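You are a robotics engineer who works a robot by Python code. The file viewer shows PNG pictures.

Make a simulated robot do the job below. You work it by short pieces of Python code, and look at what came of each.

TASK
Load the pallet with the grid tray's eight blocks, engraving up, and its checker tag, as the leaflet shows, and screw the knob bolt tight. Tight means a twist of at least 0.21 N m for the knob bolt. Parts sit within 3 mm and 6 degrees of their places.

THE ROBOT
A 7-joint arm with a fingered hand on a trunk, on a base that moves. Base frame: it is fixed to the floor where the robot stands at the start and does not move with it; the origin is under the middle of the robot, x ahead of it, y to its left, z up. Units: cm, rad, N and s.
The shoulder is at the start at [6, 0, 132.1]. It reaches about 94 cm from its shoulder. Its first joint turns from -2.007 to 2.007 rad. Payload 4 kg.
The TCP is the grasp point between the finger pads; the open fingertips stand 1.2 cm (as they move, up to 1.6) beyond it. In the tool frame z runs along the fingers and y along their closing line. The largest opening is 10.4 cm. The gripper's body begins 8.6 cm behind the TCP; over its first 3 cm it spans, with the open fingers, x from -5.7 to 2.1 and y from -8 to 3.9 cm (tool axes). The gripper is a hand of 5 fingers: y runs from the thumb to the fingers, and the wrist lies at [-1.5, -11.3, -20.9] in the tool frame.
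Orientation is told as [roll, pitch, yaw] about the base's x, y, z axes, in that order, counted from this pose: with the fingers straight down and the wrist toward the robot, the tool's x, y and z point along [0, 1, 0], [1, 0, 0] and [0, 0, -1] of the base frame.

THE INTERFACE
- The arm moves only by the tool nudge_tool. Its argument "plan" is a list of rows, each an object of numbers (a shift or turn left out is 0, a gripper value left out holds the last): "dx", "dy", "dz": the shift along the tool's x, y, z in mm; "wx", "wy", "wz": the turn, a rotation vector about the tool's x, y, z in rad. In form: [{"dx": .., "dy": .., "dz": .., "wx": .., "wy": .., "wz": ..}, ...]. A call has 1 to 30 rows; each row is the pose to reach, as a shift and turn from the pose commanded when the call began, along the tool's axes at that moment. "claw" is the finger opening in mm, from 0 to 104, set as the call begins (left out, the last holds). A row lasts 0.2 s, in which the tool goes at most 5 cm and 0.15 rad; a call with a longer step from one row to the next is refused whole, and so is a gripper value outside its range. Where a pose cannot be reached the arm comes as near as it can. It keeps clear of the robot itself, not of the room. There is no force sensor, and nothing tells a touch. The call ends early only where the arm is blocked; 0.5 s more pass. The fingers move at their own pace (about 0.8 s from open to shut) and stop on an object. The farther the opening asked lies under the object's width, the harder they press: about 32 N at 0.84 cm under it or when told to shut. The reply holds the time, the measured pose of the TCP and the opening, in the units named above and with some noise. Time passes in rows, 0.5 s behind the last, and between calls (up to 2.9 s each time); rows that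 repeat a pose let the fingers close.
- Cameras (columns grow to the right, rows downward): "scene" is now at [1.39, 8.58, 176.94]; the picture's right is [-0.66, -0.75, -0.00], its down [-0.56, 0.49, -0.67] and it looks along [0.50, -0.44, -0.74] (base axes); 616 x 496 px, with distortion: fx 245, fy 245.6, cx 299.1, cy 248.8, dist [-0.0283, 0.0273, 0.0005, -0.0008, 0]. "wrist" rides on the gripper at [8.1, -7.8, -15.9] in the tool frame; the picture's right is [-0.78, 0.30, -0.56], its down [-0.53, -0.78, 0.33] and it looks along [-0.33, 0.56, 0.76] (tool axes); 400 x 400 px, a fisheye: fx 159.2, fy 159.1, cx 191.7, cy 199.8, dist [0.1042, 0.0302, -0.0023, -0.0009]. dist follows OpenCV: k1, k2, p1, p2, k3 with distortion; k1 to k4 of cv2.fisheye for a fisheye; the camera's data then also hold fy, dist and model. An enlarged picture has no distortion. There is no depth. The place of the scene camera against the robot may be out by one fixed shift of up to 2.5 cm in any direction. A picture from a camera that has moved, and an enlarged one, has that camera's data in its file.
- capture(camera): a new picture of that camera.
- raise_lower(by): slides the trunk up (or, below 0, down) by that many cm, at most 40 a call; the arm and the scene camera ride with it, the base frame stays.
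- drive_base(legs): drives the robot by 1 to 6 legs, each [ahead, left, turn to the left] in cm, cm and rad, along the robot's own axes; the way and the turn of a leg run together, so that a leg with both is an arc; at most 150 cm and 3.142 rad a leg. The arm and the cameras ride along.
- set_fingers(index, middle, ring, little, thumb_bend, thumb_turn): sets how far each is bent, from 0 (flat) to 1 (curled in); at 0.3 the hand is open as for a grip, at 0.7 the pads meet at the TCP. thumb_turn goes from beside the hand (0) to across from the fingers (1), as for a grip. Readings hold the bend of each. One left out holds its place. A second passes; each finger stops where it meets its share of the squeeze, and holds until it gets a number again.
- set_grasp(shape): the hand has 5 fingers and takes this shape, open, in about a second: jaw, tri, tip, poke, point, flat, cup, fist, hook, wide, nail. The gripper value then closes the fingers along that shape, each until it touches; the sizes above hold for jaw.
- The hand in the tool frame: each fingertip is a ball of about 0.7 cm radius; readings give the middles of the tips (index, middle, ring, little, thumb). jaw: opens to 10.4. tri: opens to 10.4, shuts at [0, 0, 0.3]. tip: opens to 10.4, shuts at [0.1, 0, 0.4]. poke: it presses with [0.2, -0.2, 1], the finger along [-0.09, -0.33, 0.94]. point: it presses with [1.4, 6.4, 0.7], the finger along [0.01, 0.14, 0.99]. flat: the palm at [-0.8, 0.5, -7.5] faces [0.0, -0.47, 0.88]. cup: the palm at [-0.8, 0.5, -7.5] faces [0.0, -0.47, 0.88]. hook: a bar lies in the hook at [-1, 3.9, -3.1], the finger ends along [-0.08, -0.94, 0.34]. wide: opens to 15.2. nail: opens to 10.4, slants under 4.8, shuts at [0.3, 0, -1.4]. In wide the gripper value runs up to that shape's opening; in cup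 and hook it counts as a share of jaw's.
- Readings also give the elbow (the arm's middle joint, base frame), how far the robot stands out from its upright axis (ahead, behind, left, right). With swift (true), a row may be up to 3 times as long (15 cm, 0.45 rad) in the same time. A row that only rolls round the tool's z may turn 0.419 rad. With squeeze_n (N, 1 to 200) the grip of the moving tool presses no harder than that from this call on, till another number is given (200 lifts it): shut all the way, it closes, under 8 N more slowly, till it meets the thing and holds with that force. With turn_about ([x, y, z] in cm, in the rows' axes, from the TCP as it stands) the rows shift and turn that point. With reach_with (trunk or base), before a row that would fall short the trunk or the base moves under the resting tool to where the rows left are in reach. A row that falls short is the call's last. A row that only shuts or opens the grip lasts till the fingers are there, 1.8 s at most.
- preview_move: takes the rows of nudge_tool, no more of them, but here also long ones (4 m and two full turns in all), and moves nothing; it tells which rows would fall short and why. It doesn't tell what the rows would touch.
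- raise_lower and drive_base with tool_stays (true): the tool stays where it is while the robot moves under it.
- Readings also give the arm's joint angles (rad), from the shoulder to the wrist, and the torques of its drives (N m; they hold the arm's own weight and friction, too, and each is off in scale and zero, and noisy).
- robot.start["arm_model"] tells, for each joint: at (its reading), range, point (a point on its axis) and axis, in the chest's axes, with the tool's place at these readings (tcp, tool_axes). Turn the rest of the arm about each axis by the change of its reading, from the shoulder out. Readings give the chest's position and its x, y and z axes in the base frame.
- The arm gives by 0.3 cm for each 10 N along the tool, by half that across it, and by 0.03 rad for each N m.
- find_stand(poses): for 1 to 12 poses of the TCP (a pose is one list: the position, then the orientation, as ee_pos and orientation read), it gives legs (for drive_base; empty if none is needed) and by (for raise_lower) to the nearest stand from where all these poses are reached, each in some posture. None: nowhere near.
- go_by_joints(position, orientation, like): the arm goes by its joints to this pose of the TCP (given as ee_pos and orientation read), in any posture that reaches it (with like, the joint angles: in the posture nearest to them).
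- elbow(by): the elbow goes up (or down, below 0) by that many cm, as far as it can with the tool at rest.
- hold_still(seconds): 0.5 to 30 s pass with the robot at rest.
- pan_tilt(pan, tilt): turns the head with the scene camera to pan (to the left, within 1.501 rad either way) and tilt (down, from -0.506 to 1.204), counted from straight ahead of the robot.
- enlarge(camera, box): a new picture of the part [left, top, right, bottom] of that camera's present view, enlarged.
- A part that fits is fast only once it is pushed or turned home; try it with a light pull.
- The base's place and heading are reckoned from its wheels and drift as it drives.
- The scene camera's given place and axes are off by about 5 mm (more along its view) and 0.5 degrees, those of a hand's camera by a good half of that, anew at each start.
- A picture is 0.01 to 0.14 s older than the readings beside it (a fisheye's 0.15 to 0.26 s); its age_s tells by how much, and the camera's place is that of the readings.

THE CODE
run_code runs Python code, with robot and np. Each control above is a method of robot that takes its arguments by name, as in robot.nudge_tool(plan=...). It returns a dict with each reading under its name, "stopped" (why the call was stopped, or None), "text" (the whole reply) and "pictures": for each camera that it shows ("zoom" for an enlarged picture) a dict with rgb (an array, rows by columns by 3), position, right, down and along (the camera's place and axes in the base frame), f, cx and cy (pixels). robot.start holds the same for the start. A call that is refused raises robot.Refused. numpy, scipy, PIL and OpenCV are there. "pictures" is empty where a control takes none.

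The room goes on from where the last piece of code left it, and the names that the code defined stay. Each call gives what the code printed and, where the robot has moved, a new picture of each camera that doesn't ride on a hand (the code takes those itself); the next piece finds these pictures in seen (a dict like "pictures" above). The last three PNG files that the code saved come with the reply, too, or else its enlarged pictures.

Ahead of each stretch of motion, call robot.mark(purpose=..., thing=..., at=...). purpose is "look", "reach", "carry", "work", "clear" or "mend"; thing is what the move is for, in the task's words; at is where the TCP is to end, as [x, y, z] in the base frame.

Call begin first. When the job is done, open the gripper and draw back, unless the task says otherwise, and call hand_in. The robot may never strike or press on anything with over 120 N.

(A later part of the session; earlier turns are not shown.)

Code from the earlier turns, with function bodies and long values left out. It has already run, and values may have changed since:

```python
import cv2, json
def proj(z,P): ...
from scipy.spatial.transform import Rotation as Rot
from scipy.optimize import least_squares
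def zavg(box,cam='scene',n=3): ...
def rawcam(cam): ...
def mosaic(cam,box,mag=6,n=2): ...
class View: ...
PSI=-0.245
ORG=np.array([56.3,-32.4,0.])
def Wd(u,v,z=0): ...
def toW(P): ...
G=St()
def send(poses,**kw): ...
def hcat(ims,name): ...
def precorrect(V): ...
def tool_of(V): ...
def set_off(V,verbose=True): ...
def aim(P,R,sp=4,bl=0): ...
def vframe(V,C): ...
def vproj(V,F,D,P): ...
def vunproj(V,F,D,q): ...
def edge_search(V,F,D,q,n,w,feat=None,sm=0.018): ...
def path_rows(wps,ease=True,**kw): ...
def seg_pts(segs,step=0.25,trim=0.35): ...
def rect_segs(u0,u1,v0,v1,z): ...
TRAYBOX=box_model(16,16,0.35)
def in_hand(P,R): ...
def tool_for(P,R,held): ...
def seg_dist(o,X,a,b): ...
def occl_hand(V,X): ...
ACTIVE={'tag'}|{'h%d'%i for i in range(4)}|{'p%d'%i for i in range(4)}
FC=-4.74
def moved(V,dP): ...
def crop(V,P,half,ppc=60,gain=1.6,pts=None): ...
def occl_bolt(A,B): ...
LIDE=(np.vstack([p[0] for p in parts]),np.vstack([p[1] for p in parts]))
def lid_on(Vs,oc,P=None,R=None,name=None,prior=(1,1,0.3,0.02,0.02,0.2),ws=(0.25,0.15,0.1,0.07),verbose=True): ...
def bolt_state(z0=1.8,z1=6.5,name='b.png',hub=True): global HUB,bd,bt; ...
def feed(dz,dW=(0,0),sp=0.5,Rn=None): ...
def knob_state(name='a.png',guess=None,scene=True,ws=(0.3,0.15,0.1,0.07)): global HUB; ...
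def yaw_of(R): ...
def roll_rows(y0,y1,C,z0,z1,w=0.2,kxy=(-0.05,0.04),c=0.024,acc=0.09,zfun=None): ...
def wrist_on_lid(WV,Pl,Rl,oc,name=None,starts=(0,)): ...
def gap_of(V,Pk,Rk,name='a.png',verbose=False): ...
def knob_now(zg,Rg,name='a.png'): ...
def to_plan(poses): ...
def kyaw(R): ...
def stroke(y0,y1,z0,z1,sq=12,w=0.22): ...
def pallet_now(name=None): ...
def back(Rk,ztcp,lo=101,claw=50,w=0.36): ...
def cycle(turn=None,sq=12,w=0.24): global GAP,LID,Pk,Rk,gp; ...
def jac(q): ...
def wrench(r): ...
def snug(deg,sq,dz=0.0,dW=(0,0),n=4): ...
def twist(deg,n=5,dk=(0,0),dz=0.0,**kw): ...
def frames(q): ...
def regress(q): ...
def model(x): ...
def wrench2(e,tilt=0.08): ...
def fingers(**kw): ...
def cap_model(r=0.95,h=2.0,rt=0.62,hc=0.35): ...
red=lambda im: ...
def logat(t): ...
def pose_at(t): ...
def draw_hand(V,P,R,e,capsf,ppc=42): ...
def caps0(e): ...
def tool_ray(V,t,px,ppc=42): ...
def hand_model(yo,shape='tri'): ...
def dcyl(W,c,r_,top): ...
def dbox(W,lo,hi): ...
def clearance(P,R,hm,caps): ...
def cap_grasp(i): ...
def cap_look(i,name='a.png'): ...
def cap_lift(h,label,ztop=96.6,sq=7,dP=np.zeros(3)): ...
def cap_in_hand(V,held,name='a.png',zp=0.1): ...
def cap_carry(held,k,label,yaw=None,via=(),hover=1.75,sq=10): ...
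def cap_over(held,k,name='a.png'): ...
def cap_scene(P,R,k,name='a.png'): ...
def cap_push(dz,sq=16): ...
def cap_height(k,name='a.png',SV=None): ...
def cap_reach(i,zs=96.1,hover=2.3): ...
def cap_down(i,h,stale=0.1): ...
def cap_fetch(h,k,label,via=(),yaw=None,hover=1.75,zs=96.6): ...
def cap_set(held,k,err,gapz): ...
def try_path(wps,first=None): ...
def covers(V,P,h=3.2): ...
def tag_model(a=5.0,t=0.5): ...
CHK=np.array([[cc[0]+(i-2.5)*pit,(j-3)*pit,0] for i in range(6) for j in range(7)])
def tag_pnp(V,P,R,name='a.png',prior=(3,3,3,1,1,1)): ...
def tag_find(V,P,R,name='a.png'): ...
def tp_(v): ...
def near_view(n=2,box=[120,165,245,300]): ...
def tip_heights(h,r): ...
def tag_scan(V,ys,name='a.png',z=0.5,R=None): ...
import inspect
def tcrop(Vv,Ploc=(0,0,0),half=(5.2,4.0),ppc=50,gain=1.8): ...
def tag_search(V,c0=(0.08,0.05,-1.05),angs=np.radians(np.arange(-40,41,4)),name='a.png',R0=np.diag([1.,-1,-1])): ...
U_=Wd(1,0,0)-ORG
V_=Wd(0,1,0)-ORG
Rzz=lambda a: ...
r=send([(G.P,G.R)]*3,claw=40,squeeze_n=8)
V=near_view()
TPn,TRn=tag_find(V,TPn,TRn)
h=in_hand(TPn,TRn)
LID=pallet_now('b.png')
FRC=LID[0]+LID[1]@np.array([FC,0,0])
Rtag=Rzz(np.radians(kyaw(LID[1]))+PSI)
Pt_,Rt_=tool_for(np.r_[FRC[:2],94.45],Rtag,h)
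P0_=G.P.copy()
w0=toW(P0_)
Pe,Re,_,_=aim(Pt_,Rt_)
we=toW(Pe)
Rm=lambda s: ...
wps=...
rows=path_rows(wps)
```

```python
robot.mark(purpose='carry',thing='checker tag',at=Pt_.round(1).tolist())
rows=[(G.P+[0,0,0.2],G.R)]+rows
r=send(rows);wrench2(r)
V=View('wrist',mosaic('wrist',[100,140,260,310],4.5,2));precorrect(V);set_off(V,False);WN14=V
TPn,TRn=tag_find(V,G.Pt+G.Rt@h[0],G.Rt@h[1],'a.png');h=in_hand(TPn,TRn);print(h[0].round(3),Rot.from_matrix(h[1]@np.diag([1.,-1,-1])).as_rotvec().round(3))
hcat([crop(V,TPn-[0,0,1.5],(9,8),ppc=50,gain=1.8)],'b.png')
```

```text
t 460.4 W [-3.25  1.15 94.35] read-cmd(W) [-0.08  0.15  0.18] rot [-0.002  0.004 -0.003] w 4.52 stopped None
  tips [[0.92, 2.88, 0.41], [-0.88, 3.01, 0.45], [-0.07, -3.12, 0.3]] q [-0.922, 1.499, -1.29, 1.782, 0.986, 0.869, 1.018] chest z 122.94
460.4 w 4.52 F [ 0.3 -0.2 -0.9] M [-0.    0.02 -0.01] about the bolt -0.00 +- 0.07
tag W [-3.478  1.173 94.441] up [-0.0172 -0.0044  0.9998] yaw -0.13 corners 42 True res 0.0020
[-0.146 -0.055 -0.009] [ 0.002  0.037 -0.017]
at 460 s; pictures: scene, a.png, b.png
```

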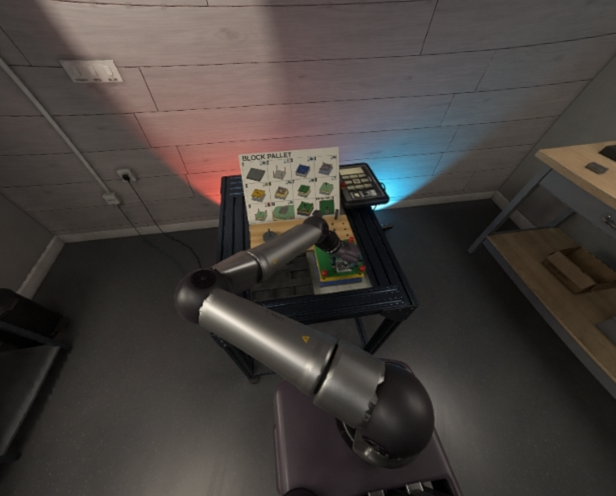

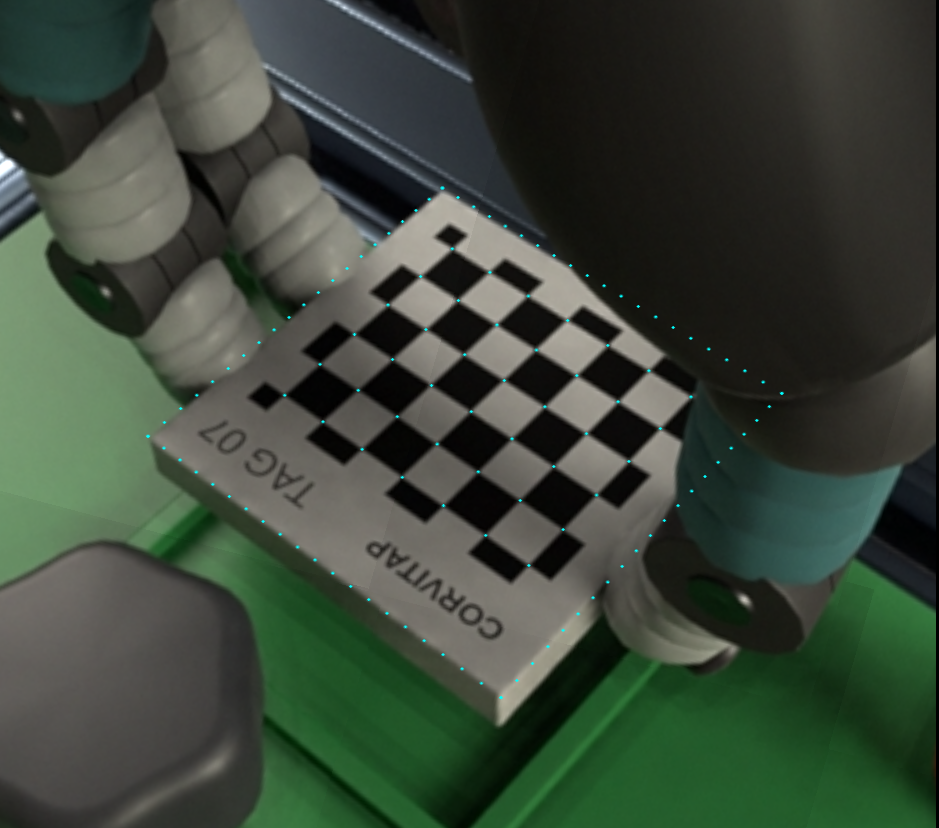

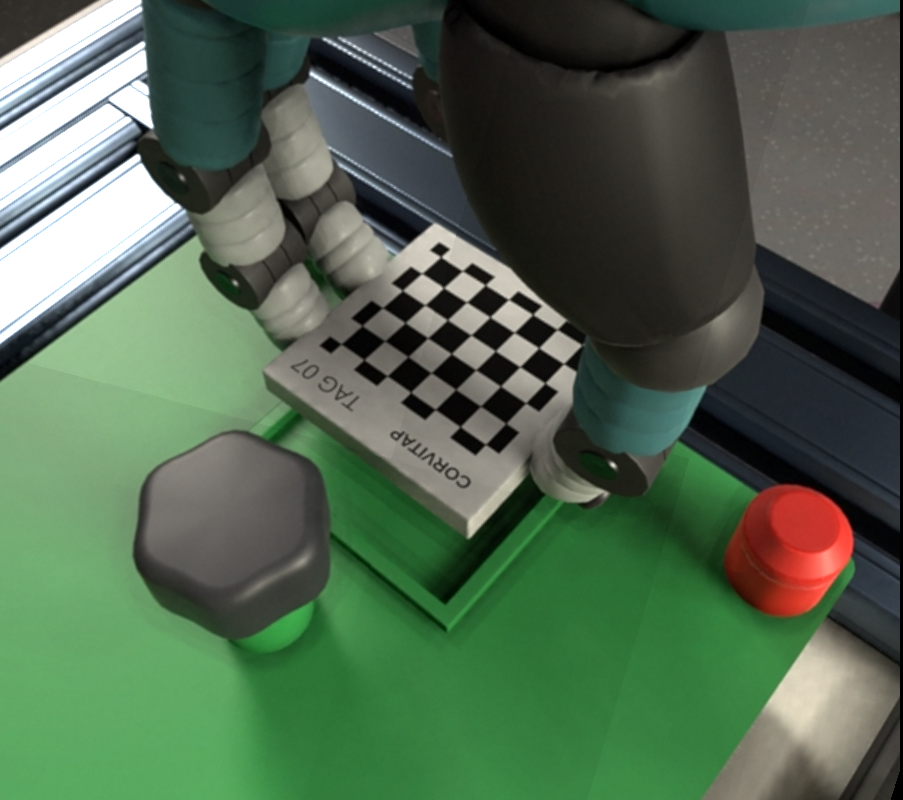

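```python
def occl_tag(V,X,T=None):
    P,R=T if T is not None else (TPn,TRn);k=np.zeros(len(X),bool)
    o=R.T@(V.p-P);L=(X-P)@R
    for zz in (0,-0.3,-0.6):
        t=(zz-o[2])/(L[:,2]-o[2]);q=o+(L-o)*t[:,None];k|=(np.abs(q[:,:2]).max(1)<2.62)&(t<1)
    return k
KN=Wd(1.66,1.25,95.9)
def oc_all(V,X): return occl_hand(V,X)|occl_tag(V,X)|(seg_dist(V.p,X,KN-[0,0,0.3],KN-[0,0,1.2])<1.85)|(seg_dist(V.p,X,KN,KN-[0,0,4])<1.1)
VW=View('wrist',mosaic('wrist',[60,130,300,345],4.0,2));precorrect(VW)
TPn,TRn=tag_pnp(VW,TPn,TRn,None)
L1=lid_on([VW],oc_all,P=LID[0],R=LID[1],name='a.png',prior=(1,1,0.5,0.01,0.01,0.1),ws=(0.4,0.25,0.15,0.1,0.07))
F1=L1[0]+L1[1]@np.array([FC,0,0]);print('frame - tag (lid axes)',(L1[1].T@(F1-TPn)).round(3),'yaw',kyaw(L1[1])-kyaw(TRn))
SV=View('scene',mosaic('scene',[305,230,380,295],6,3));precorrect(SV)
hcat([crop(SV,TPn,(9,8),ppc=50,gain=1.6)],'b.png')
print(LIDE[0].min(0),LIDE[0].max(0),np.unique(LIDE[0][:,2]))
```

```text
tag W [-3.404  1.233 94.566] up [-0.0238 -0.013   0.9996] yaw -0.02 corners 42 True res 0.0018
fit W [ 1.85   1.098 91.954] up [-0.0009  0.0141  0.9999] yaw -0.63 med res [0.002] inl [0.98] n [337]
frame - tag (lid axes) [ 0.513 -0.04  -2.619] yaw -0.6117818445556679
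[-7.32 -2.58  0.35] [0.89 2.58 1.96] [0.35 1.93 1.96]
at 460 s; pictures: a.png, b.png
```

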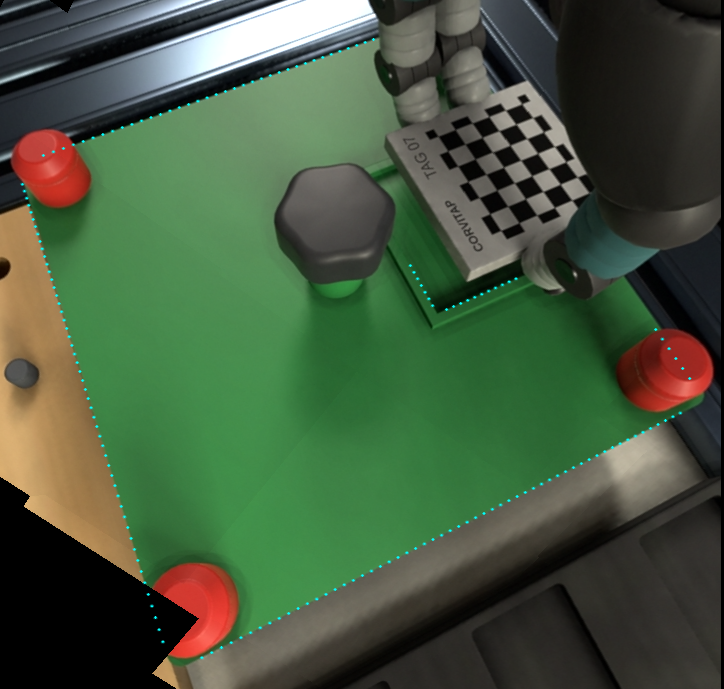

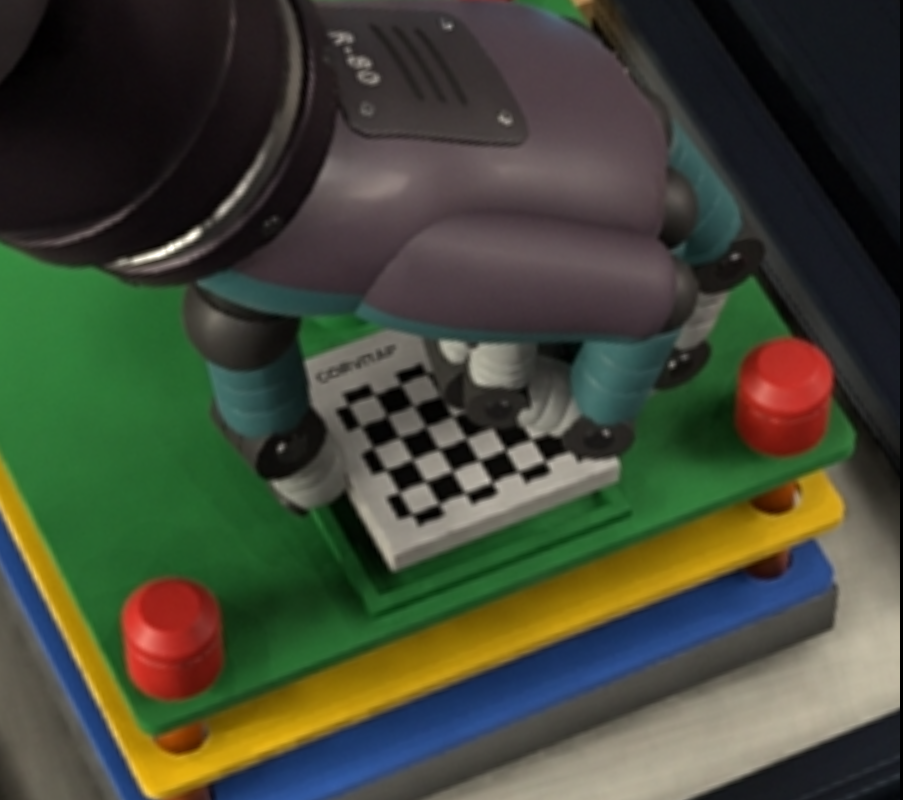

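```python
import copy
def tag_rays(V,P,R,win=14,occ=True):
    ppc=70;a=np.arange(-3.2,3.2,1/ppc);X,Y=np.meshgrid(a,a,indexing='ij');im,_=V.sample(P+np.stack([X,Y,0*X],-1)@R.T)
    g=cv2.cvtColor(np.clip(im,0,255).astype(np.uint8),cv2.COLOR_RGB2GRAY)
    p0=np.float32(np.c_[(CHK[:,1]-a[0])*ppc,(CHK[:,0]-a[0])*ppc]).reshape(-1,1,2);keep=~occl_hand(V,CHK@R.T+P) if occ else np.ones(len(CHK),bool)
    c=cv2.cornerSubPix(g,p0[keep].copy(),(win,win),(-1,-1),(3,50,0.01)).reshape(-1,2);L=np.c_[a[0]+c[:,1]/ppc,a[0]+c[:,0]/ppc,0*c[:,0]]
    d=L@R.T+P-V.p;d/=np.linalg.norm(d,axis=1)[:,None];return CHK[keep],d
def tag_vs_frame(VW,SV,T0,name='a.png'):
    global TPn,TRn
    TPn,TRn=tag_pnp(VW,T0[0],T0[1],None)
    LW=lid_on([VW],oc_all,P=LID[0],R=LID[1],prior=(1,1,0.5,0.01,0.01,0.1),ws=(0.4,0.25,0.15,0.1,0.07))
    # move the hand camera (and the tool, tag) so that its lid falls on the lid as last fitted in the scene picture
    def rebase(V,L):
        V2=copy.copy(V);Q=LID[1]@L[1].T;V2.p=LID[0]+Q@(V.p-L[0]);V2.R=Q@V.R;return V2,Q
    W2,Q=rebase(VW,LW);TPn,TRn=LID[0]+Q@(TPn-LW[0]),Q@TRn;Pt0,Rt0=G.Pt,G.Rt;G.Pt,G.Rt=tool_of(W2)
    LS=lid_on([SV],oc_all,P=LID[0],R=LID[1],prior=(1,1,0.002,0.0003,0.0003,0.002),name='c.png');S2,_=rebase(SV,LS)
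    for it in range(3):
        m1,d1=tag_rays(W2,TPn,TRn);m2,d2=tag_rays(S2,TPn,TRn,win=18)
        pose=lambda x:(TPn+x[:3],Rot.from_rotvec(x[3:]).as_matrix()@TRn)
        def f(x,split=False):
            P1,R1=pose(x);o=[np.cross(m1@R1.T+P1-W2.p,d1).ravel()/0.01,np.cross(m2@R1.T+P1-S2.p,d2).ravel()/0.01]
            return o if split else np.concatenate(o)
        s=least_squares(f,np.zeros(6),loss='cauchy',f_scale=3 if it==0 else 1.5,x_scale=[.1,.1,.1,.02,.02,.02]);res=[round(float(np.median(np.abs(o))*0.01),4) for o in f(s.x,True)];TPn,TRn=pose(s.x)
    Fc=LID[0]+LID[1]@np.array([FC,0,0]);rel=LID[1].T@(TPn-Fc);rv=Rot.from_matrix(LID[1].T@TRn).as_rotvec()
    print('tag top centre against the frame (lid axes)',rel.round(3),'rot',rv.round(4),'res',res,len(m1),len(m2))
    pts=np.vstack([CHK,seg_pts(rect_segs(-2.5,2.5,-2.5,2.5,0),step=0.25,trim=0)[0]])@TRn.T+TPn
    fr=seg_pts(rect_segs(FC-2.58,FC+2.58,-2.58,2.58,0.35),step=0.25,trim=0)[0]@LID[1].T+LID[0]
    hcat([crop(Vx,TPn-[0,0,0.5],(4.6,4.6),ppc=80,gain=1.5,pts=np.vstack([pts,fr])) for Vx in (W2,S2)],name)
    G.off=G.Pt-G.P;G.roff=G.Rt@G.R.T
    return rel,rv
rel,rv=tag_vs_frame(VW,SV,(TPn,TRn));h=in_hand(TPn,TRn);print(h[0].round(3),(toW(G.Pt)-toW(G.P)).round(3),Rot.from_matrix(G.roff).as_rotvec().round(4))
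```

```text
tag W [-3.404  1.233 94.566] up [-0.0236 -0.0132  0.9996] yaw -0.02 corners 42 True res 0.0019
fit W [ 1.85   1.098 91.954] up [-0.0009  0.0141  0.9999] yaw -0.63 med res [0.002] inl [0.98] n [337]
fit W [ 1.608  1.211 92.06 ] up [-0.0065  0.0103  0.9999] yaw -0.90 med res [0.009] inl [0.95] n [256]
tag top centre against the frame (lid axes) [-0.564  0.003  2.523] rot [ 0.0141 -0.0293  0.0134] res [0.0039, 0.0264] 33 24
[-0.125 -0.078 -0.039] [-0.455  0.26   0.334] [ 0.0045 -0.0048 -0.0072]
at 460 s; pictures: c.png, a.png
```

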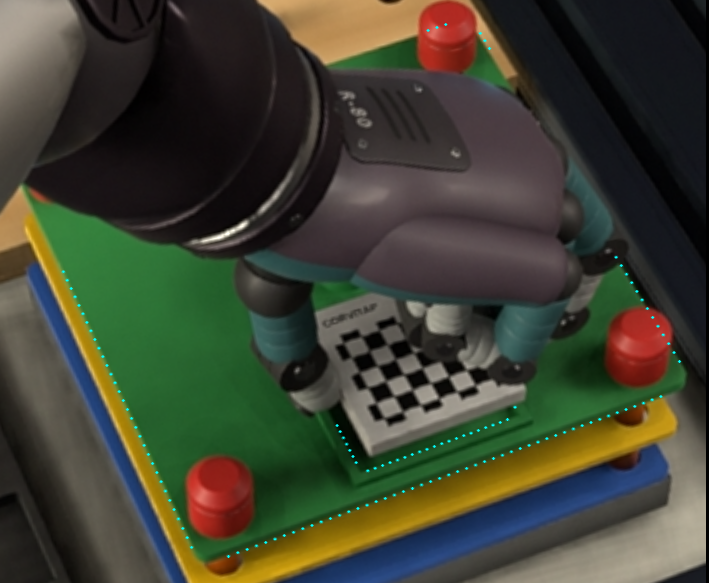

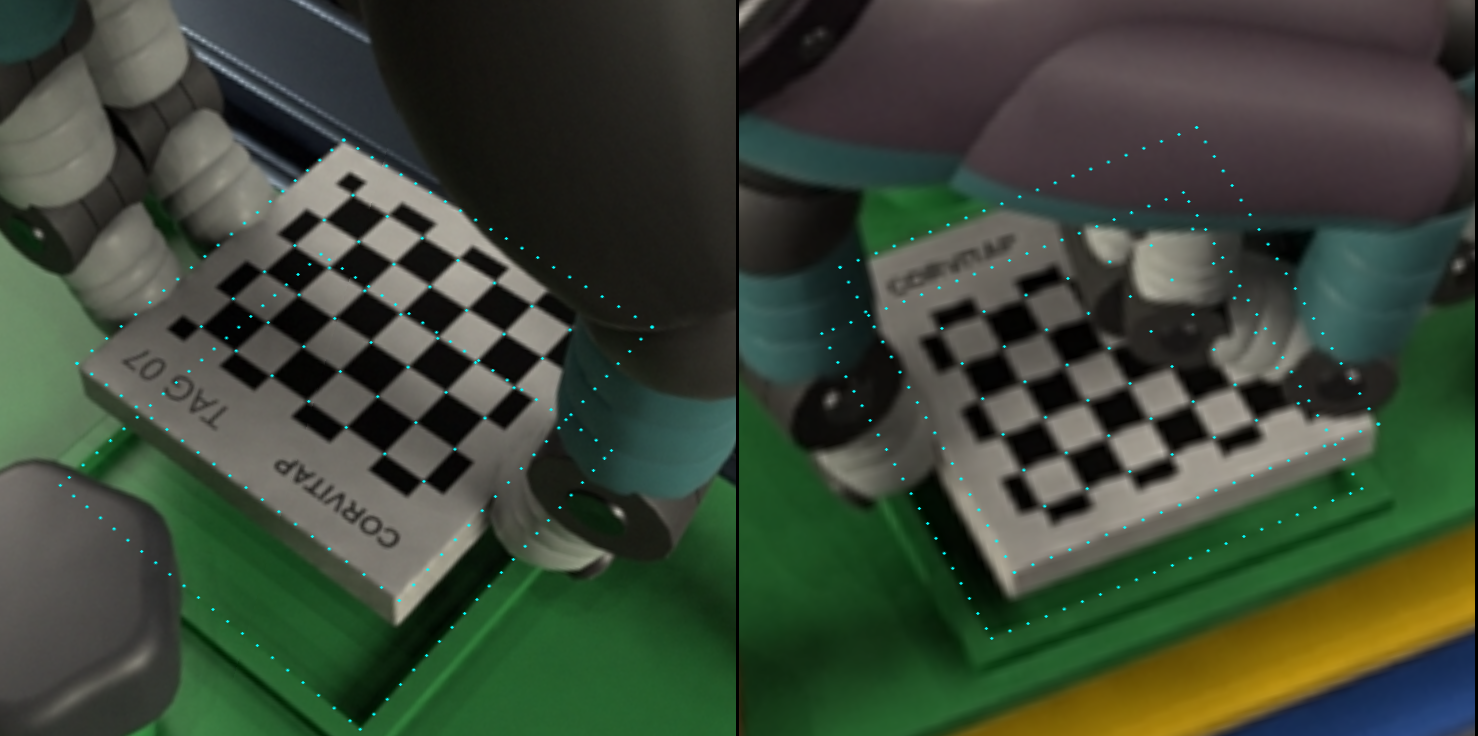

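```python
Fc=LID[0]+LID[1]@np.array([FC,0,0])
Ptag=Fc+LID[1]@np.array([-0.02,-0.02,1.55]);Rtag=LID[1]
Pt_,Rt_=tool_for(Ptag,Rtag,h);Pe,Re,_,_=aim(Pt_,Rt_)
P0_=G.P.copy();R0_=G.R.copy();d=Pe-P0_;dr=Rot.from_matrix(Re@R0_.T).as_rotvec();print(toW(ORG+d).round(3),dr.round(4))
rows=[(P0_+np.r_[d[:2]*a,d[2]*b],Rot.from_rotvec(dr*a).as_matrix()@R0_) for a,b in ((0.3,0.1),(0.7,0.4),(0.95,0.75),(1,0.95),(1,1))]
robot.mark(purpose='carry',thing='checker tag',at=Pt_.round(1).tolist())
r=send(rows);wrench2(r)
VW=View('wrist',mosaic('wrist',[60,130,300,345],4.0,2));precorrect(VW);set_off(VW,False)
SV=View('scene',mosaic('scene',[305,230,380,295],6,3));precorrect(SV)
T0=tag_find(VW,G.Pt+G.Rt@h[0],G.Rt@h[1],None)
rel,rv=tag_vs_frame(VW,SV,T0);h=in_hand(TPn,TRn);print(h[0].round(3))
```

```text
[ 0.547 -0.044 -0.972] [-0.0063  0.0316 -0.0139]
t 461.9 W [-2.64  1.02 93.46] read-cmd(W) [-0.02  0.07  0.26] rot [-0.001 -0.006  0.002] w 4.52 stopped None
  tips [[0.92, 2.88, 0.41], [-0.88, 3.01, 0.45], [-0.1, -3.09, 0.24]] q [-0.904, 1.532, -1.285, 1.73, 0.963, 0.901, 1.059] chest z 122.94
461.9 w 4.52 F [ 0.4  0.5 -0. ] M [ 0.01 -0.01 -0.08] about the bolt -0.11 +- 0.07
tag W [-2.765  1.127 93.506] up [-0.0007  0.0014  1.    ] yaw -0.56 corners 42 True res 0.0020
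tag W [-2.769  1.124 93.5  ] up [-0.0003  0.0017  1.    ] yaw -0.56 corners 42 True res 0.0022
fit W [ 1.78   1.061 91.939] up [0.0007 0.0105 0.9999] yaw -0.69 med res [0.003] inl [1.0] n [330]
fit W [ 1.594  1.213 92.06 ] up [-0.0065  0.0103  0.9999] yaw -0.90 med res [0.009] inl [0.94] n [277]
tag top centre against the frame (lid axes) [ 0.14  -0.041  1.469] rot [-0.0052 -0.0098  0.0039] res [0.0064, 0.0164] 33 27
[-0.122 -0.084 -0.043]
at 462 s; pictures: scene, c.png, a.png
```

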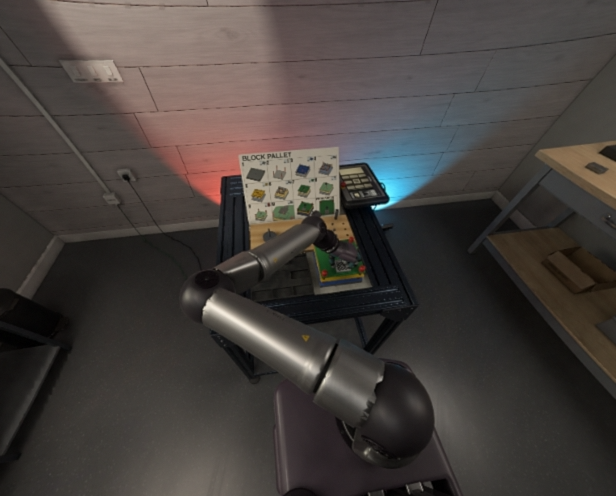

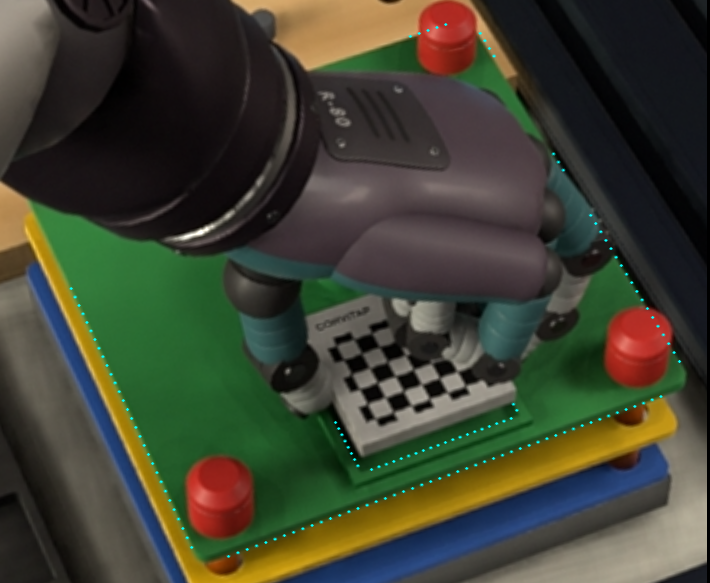

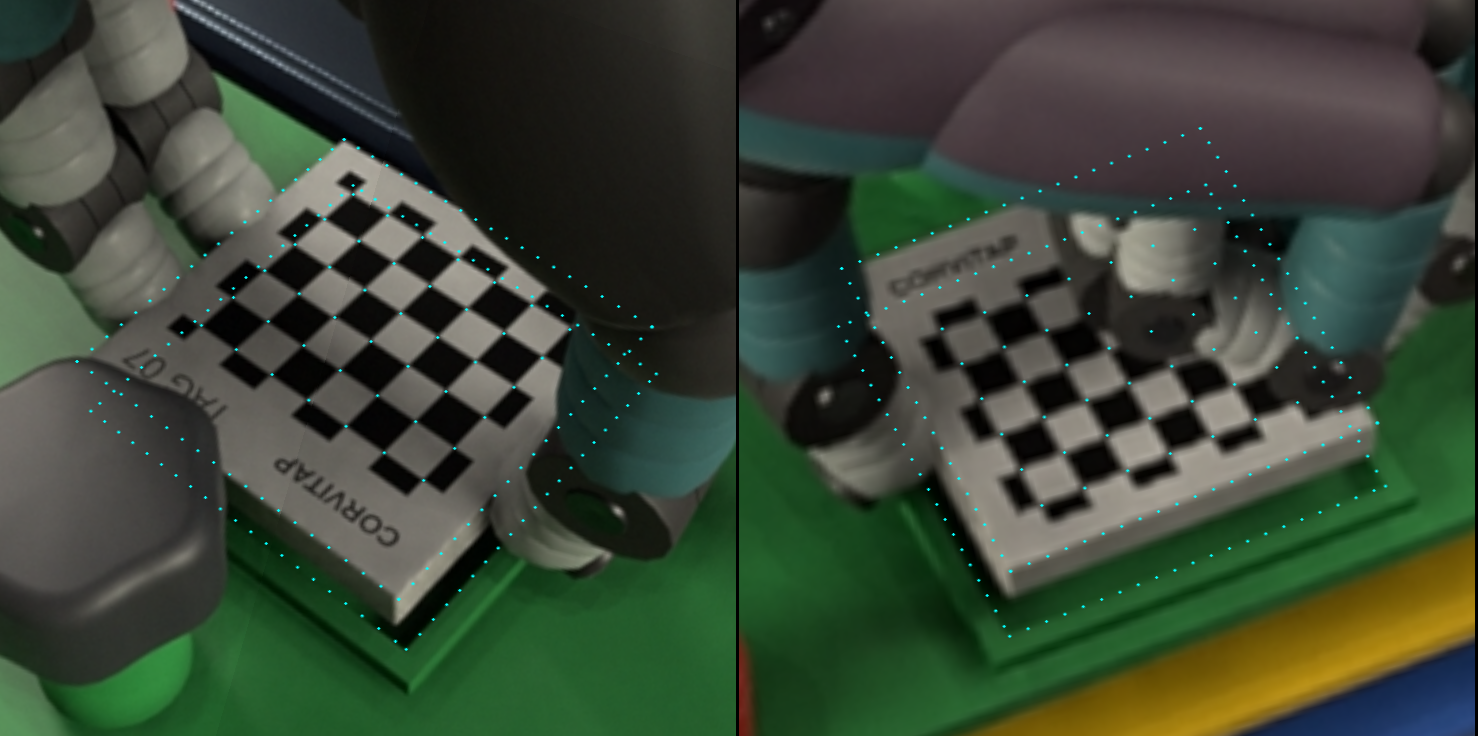

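```python
Pe=G.P-U_*0.18+V_*0.02+[0,0,-0.04]
r=send([(Pe,Rzz(-0.002)@G.R)]*2);wrench2(r)
def measure():
    global h,VW,SV
    VW=View('wrist',mosaic('wrist',[60,130,300,345],4.0,2));precorrect(VW);set_off(VW,False)
    SV=View('scene',mosaic('scene',[305,230,380,295],6,3));precorrect(SV)
    T0=tag_find(VW,G.Pt+G.Rt@h[0],G.Rt@h[1],None)
    rel,rv=tag_vs_frame(VW,SV,T0);h=in_hand(TPn,TRn);print(h[0].round(3));return rel,rv
rel,rv=measure()
```

```text
t 462.5 W [-2.72  1.02 93.33] read-cmd(W) [0.08 0.05 0.17] rot [-0.001 -0.006  0.004] w 4.53 stopped None
  tips [[0.92, 2.88, 0.41], [-0.85, 2.9, 0.37], [0.05, -3.1, 0.27]] q [-0.906, 1.532, -1.283, 1.733, 0.963, 0.897, 1.058] chest z 122.94
462.5 w 4.53 F [-0.   1.9 -0.2] M [ 0.   -0.03  0.02] about the bolt -0.06 +- 0.07
tag W [-2.801  1.249 93.481] up [0.0123 0.0142 0.9998] yaw -1.77 corners 42 True res 0.0019
tag W [-2.807  1.244 93.471] up [0.0128 0.0148 0.9998] yaw -1.76 corners 42 True res 0.0020
fit W [ 1.629  1.158 92.585] up [ 0.0145 -0.0021  0.9999] yaw -0.77 med res [0.003] inl [0.95] n [312]
fit W [ 1.592  1.215 92.06 ] up [-0.0064  0.0103  0.9999] yaw -0.95 med res [0.01] inl [0.9] n [278]
tag top centre against the frame (lid axes) [0.347 0.073 0.919] rot [-0.0057 -0.0038 -0.0189] res [0.0023, 0.0891] 33 25
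[ 0.002 -0.185 -0.213]
at 462 s; pictures: scene, c.png, a.png
```

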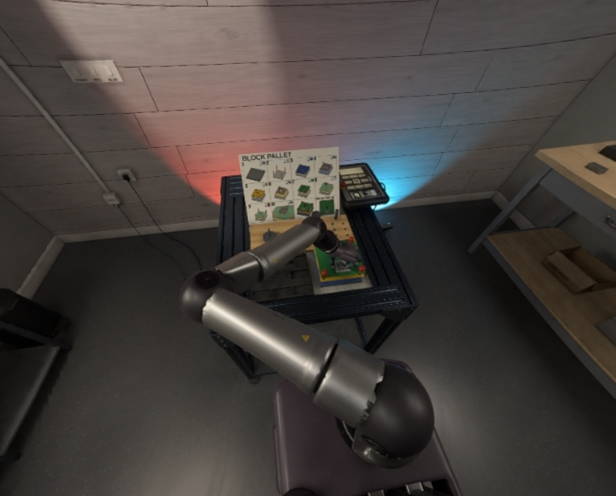

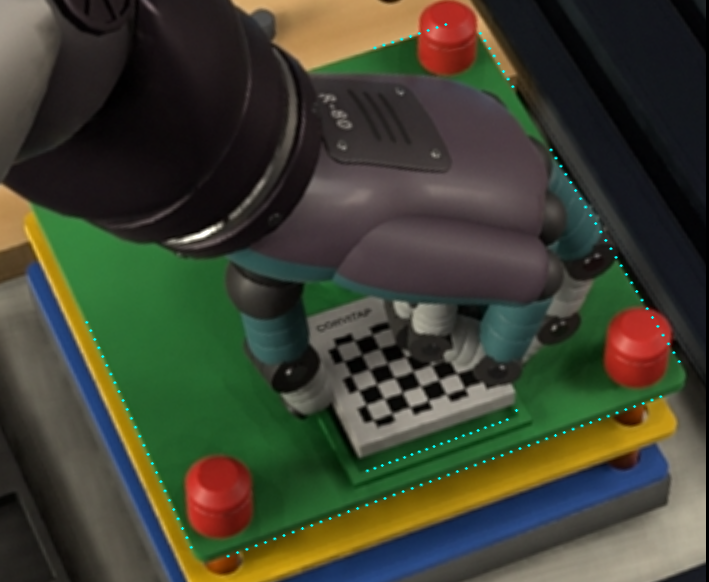

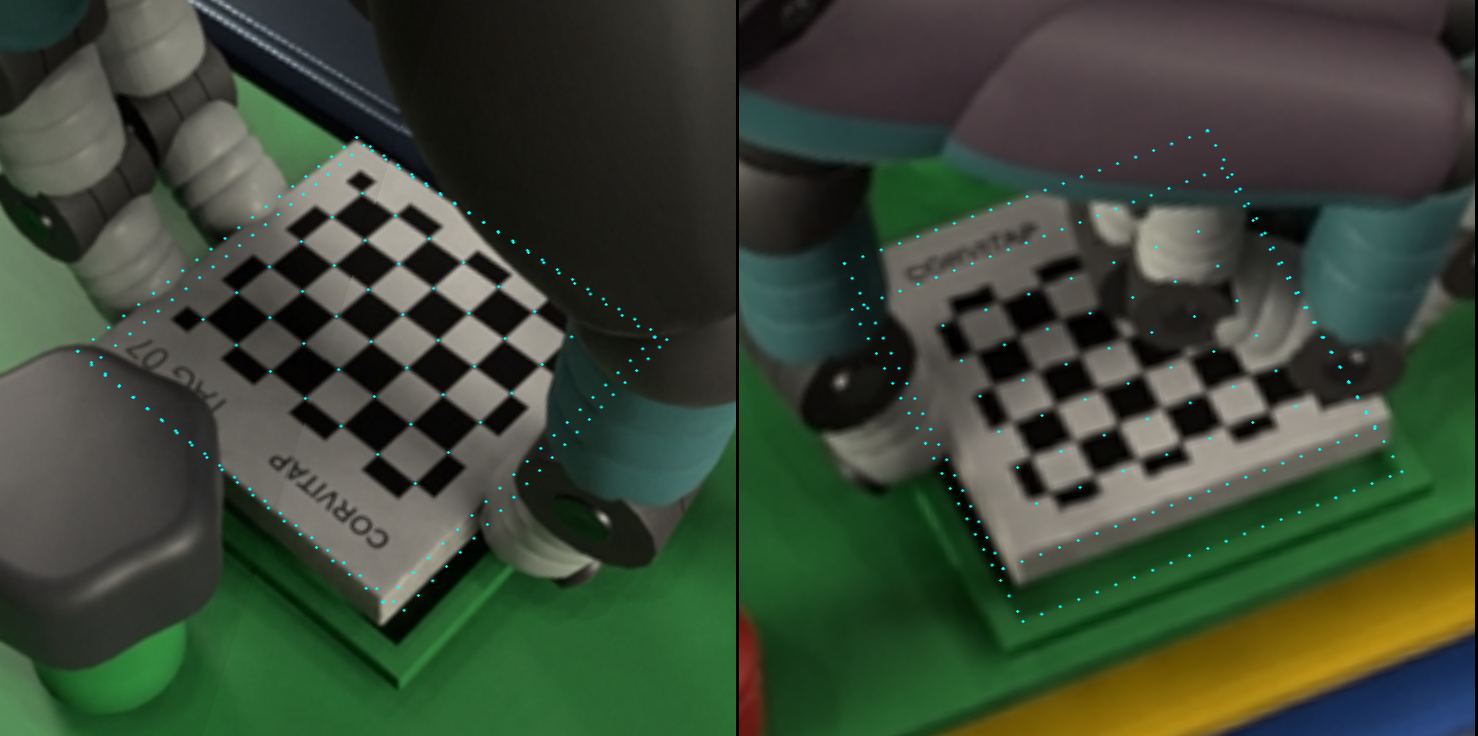

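```python
h=(np.array([-0.122,-0.084,-0.043]),h[1])
rel,rv=measure()
```

```text
tag W [-2.805  1.246 93.474] up [0.0128 0.0144 0.9998] yaw -1.76 corners 42 True res 0.0018
tag W [-2.782  1.263 93.512] up [0.0121 0.0106 0.9999] yaw -1.78 corners 33 False res 0.0020
fit W [ 1.63   1.159 92.58 ] up [ 0.0143 -0.0016  0.9999] yaw -0.78 med res [0.003] inl [0.95] n [312]
fit W [ 1.593  1.215 92.06 ] up [-0.0064  0.0103  0.9999] yaw -0.95 med res [0.01] inl [0.9] n [280]
tag top centre against the frame (lid axes) [0.345 0.07  0.922] rot [-0.0053 -0.0035 -0.0187] res [0.0023, 0.0949] 33 25
[ 0.    -0.183 -0.21 ]
at 462 s; pictures: c.png, a.png
```

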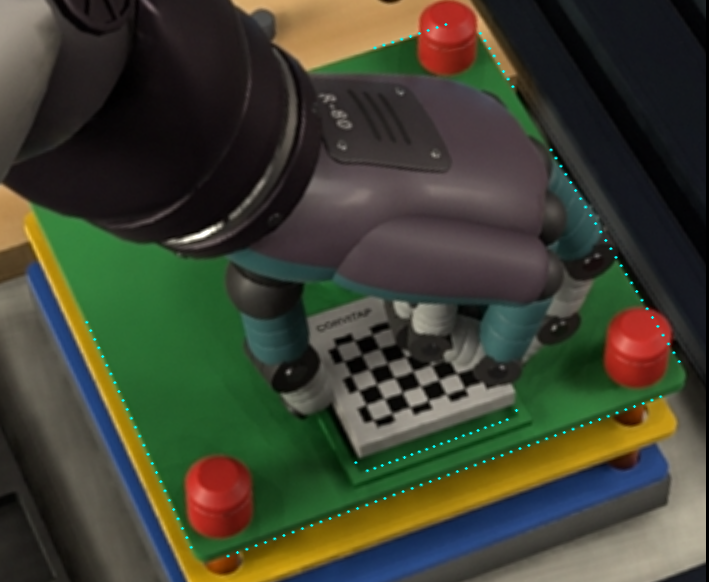

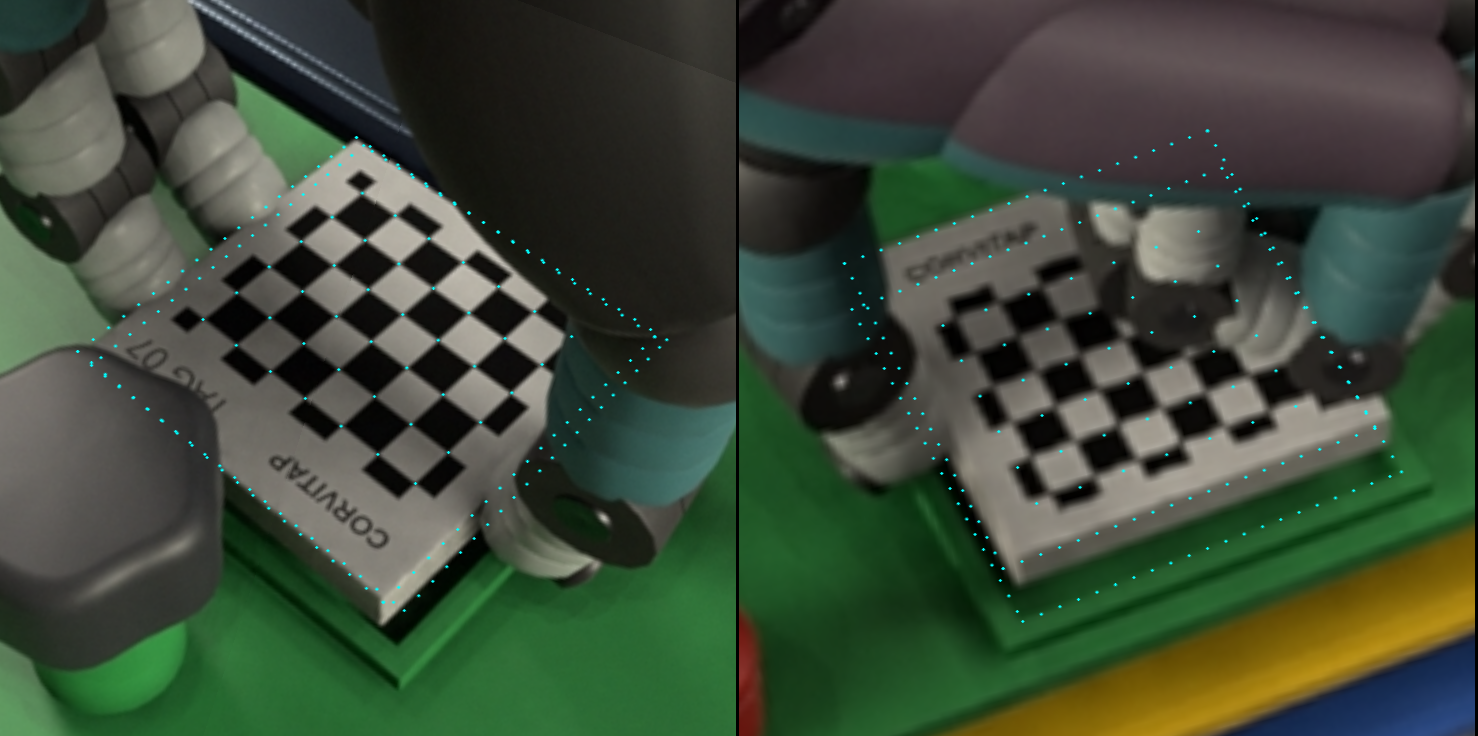

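```python
src=inspect.getsource(tag_vs_frame).replace("def tag_vs_frame(VW,SV,T0,name='a.png'):","def tag_vs_frame(VW,SV,T0,name='a.png',rel0=(0,0,1.5)):").replace("LW=lid_on([VW],oc_all,P=LID[0],R=LID[1],prior=(1,1,0.5,0.01,0.01,0.1),ws=(0.4,0.25,0.15,0.1,0.07))","LW=lid_on([VW],oc_all,P=TPn-TRn@(np.array(rel0)+[FC,0,0]),R=TRn,prior=(1,1,0.5,0.02,0.02,0.1),ws=(0.3,0.2,0.15,0.1,0.07),name='b.png');print('hand camera alone',(LW[1].T@(TPn-LW[0])-[FC,0,0]).round(3))")
exec(src);TVF_SRC=src
h=(np.array([-0.122,-0.084,-0.043]),h[1]);set_off(VW,False)
T0=tag_find(VW,G.Pt+G.Rt@h[0],G.Rt@h[1],None)
rel,rv=tag_vs_frame(VW,SV,T0);h=in_hand(TPn,TRn);print(h[0].round(3))
```

```text
tag W [-2.805  1.246 93.474] up [0.0128 0.0145 0.9998] yaw -1.76 corners 42 True res 0.0018
tag W [-2.782  1.263 93.512] up [0.0121 0.0106 0.9999] yaw -1.78 corners 33 False res 0.0020
fit W [ 1.983  1.188 91.816] up [0.0006 0.0329 0.9995] yaw -0.74 med res [0.003] inl [0.99] n [331]
hand camera alone [-0.025 -0.042  1.695]
fit W [ 1.595  1.219 92.06 ] up [-0.0065  0.0103  0.9999] yaw -0.95 med res [0.01] inl [0.94] n [263]
tag top centre against the frame (lid axes) [-0.042 -0.051  1.665] rot [ 0.0142  0.009  -0.0163] res [0.0032, 0.0572] 33 25
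[-0.043 -0.149 -0.124]
at 462 s; pictures: b.png, c.png, a.png
```

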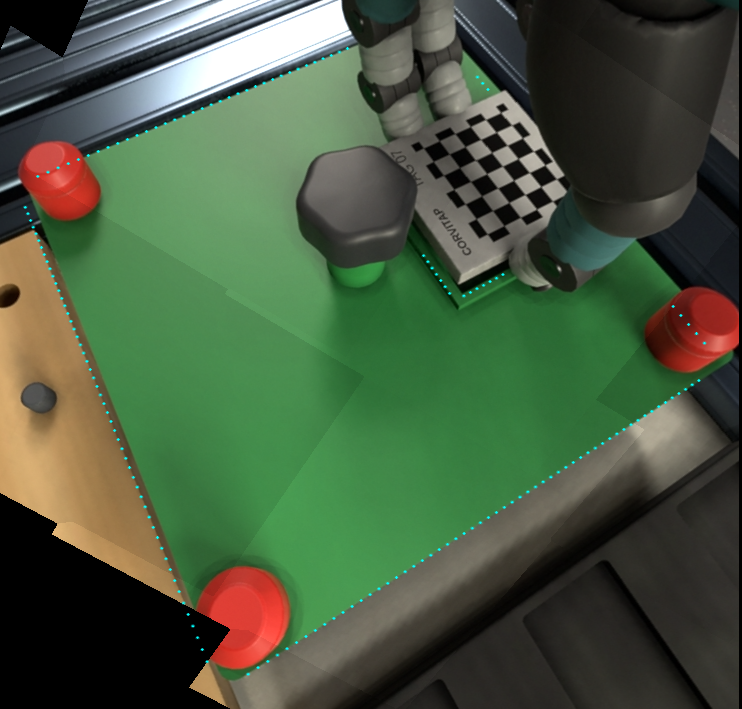

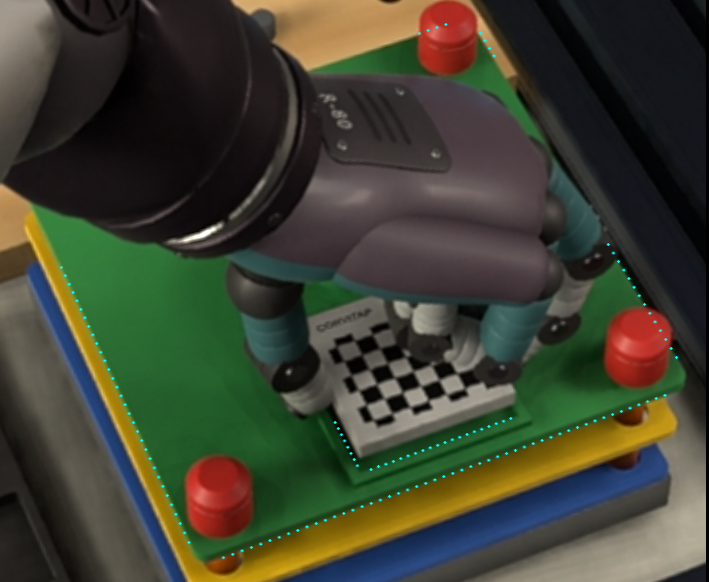

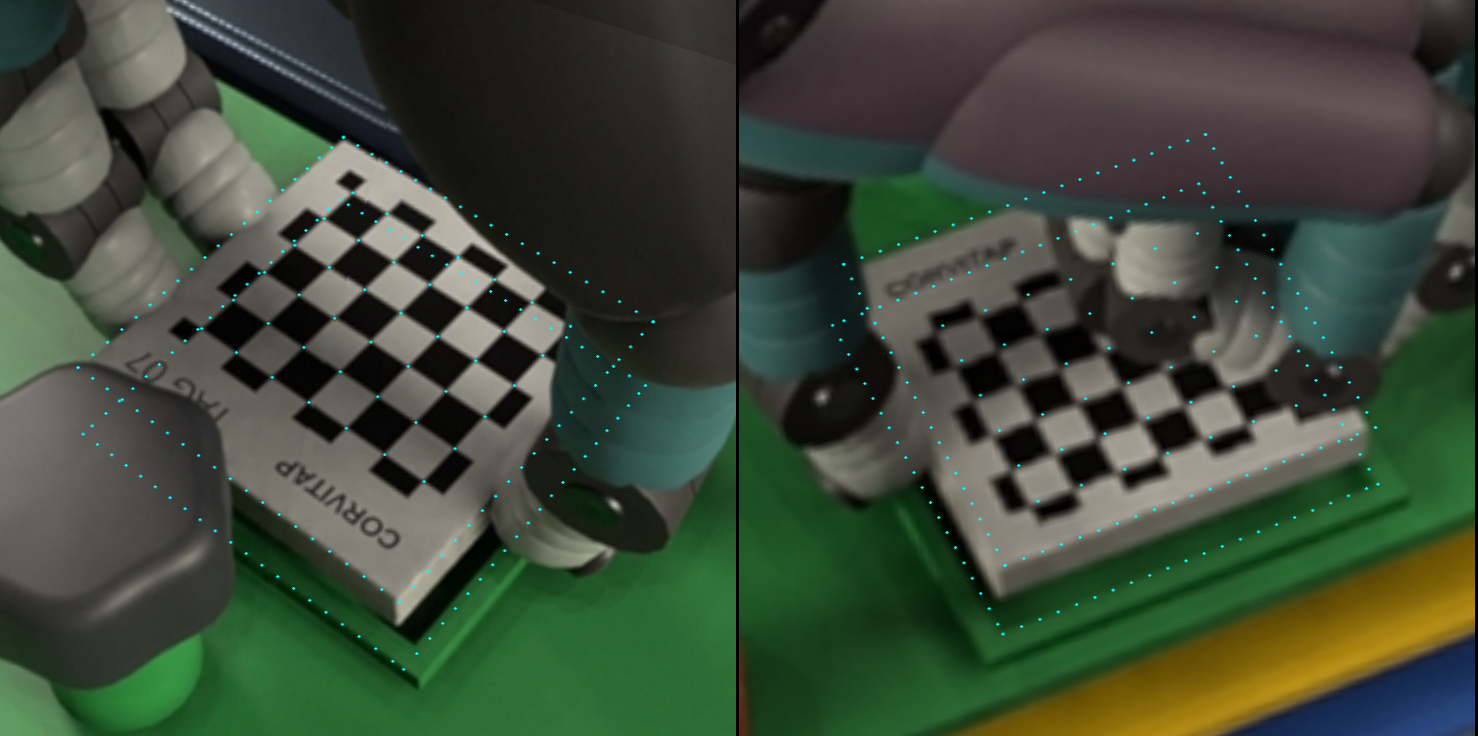

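```python
FRE=seg_pts(rect_segs(-2.58,2.58,-2.58,2.58,0.35),step=0.08,trim=0.15);FRO=seg_pts(rect_segs(-2.88,2.88,-2.88,2.88,0.35),step=0.08,trim=0.15)
def one_shot(n=4):
    w=rawcam('wrist');q=proj(w,(G.Pt+G.Rt@np.array([0.2,-0.3,0.3]))[None])[0]
    VW=View('wrist',[zavg([q[0]-42,q[1]-42,q[0]+42,q[1]+42],'wrist',n)]);precorrect(VW)
    s_=rawcam('scene');q=proj(s_,(LID[0]+[0,0,0.3])[None])[0]
    SV=View('scene',[zavg([q[0]-51,q[1]-41,q[0]+51.6,q[1]+41.6],'scene',n)]);precorrect(SV)
    return VW,SV
def rel_pose(VW,SV,rel0,name='a.png',T0=None):
    global TPn,TRn
    set_off(VW,False)
    Tw=tag_find(VW,G.Pt+G.Rt@h[0],G.Rt@h[1],None) if T0 is None else T0;Tw=tag_pnp(VW,Tw[0],Tw[1],None)
    Fc=LID[0]+LID[1]@np.array([FC,0,0]);x=np.r_[rel0,0,0,0.]
    pose=lambda x:(Fc+LID[1]@x[:3],LID[1]@Rot.from_rotvec(x[3:]).as_matrix())
    def wcam(x):
        P,R=pose(x);Q=R@Tw[1].T;V2=copy.copy(VW);V2.p=P+Q@(VW.p-Tw[0]);V2.R=Q@VW.R;return V2
    TPn,TRn=pose(x);G.Pt,G.Rt=tool_of(wcam(x))
    LS=lid_on([SV],oc_all,P=LID[0],R=LID[1],prior=(1,1,0.002,0.0003,0.0003,0.02),verbose=True)
    S2=copy.copy(SV);Q=LID[1]@LS[1].T;S2.p=LID[0]+Q@(SV.p-LS[0]);S2.R=Q@SV.R
    for w in (0.2,0.12,0.08,0.06):
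        TPn,TRn=pose(x);W2=wcam(x);G.Pt,G.Rt=tool_of(W2)
        m2,d2=tag_rays(S2,TPn,TRn,win=18)
        em=np.vstack([FRE[0],FRO[0]])@LID[1].T+Fc;et=np.vstack([FRE[1],FRO[1]])@LID[1].T;k=~oc_all(W2,em);em,et=em[k],et[k]
        F,D=vframe(W2,Fc);q=vproj(W2,F,D,em);tg=vproj(W2,F,D,em+0.01*et)-q;tg/=np.linalg.norm(tg,axis=1)[:,None];nn=np.c_[tg[:,1],-tg[:,0]]
        t,s,ok=edge_search(W2,F,D,q,nn,w,None);wt=np.minimum(s/np.percentile(s,60),1)*ok
        rays=vunproj(W2,F,D,q+t[:,None]*nn)-W2.p;rays=(rays/np.linalg.norm(rays,axis=1)[:,None])@W2.R
        def f(x,split=False):
            P,R=pose(x);Wx=wcam(x);dd=rays@Wx.R.T;n_=np.cross(dd,et);n_/=np.linalg.norm(n_,axis=1)[:,None]
            o=[wt*((em-Wx.p)*n_).sum(1)/0.02,np.cross(m2@R.T+P-S2.p,d2).ravel()/0.02,(x[3:5])/0.01]
            return o if split else np.concatenate(o)
        x=least_squares(f,x,loss='cauchy',f_scale=1.5,x_scale=[.1,.1,.1,.02,.02,.02]).x
    TPn,TRn=pose(x);W2=wcam(x);G.Pt,G.Rt=tool_of(W2);G.off=G.Pt-G.P;G.roff=G.Rt@G.R.T
    print('tag against the frame',x[:3].round(3),'rot',x[3:].round(4),'res',[round(float(np.median(np.abs(o))*0.02),3) for o in f(x,True)[:2]],len(em),len(m2))
    pts=np.vstack([np.vstack([CHK,seg_pts(rect_segs(-2.5,2.5,-2.5,2.5,0),step=0.25,trim=0)[0]])@TRn.T+TPn,np.vstack([FRE[0],FRO[0]])[::3]@LID[1].T+Fc])
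    hcat([crop(Vx,TPn-[0,0,0.5],(4.4,4.2),ppc=90,gain=1.5,pts=pts) for Vx in (W2,S2)],name)
    return x
VW1,SV1_=one_shot();h=(np.array([-0.122,-0.084,-0.043]),h[1]);x_=rel_pose(VW1,SV1_,(0,0,1.45));h=in_hand(TPn,TRn);print(h[0].round(3))
```

```text
tag W [-2.853  1.215 93.406] up [0.0174 0.0203 0.9996] yaw -1.86 corners 42 True res 0.0014
tag W [-2.845  1.22  93.418] up [0.0168 0.0195 0.9997] yaw -1.86 corners 33 False res 0.0007
fit W [ 1.588  1.217 92.06 ] up [-0.0064  0.0103  0.9999] yaw -1.05 med res [0.01] inl [0.94] n [268]
tag against the frame [0.05  0.011 1.531] rot [-0.0296 -0.0263 -0.0133] res [0.005, 0.012] 99 25
[-0.086 -0.116 -0.058]
at 462 s; pictures: a.png
```

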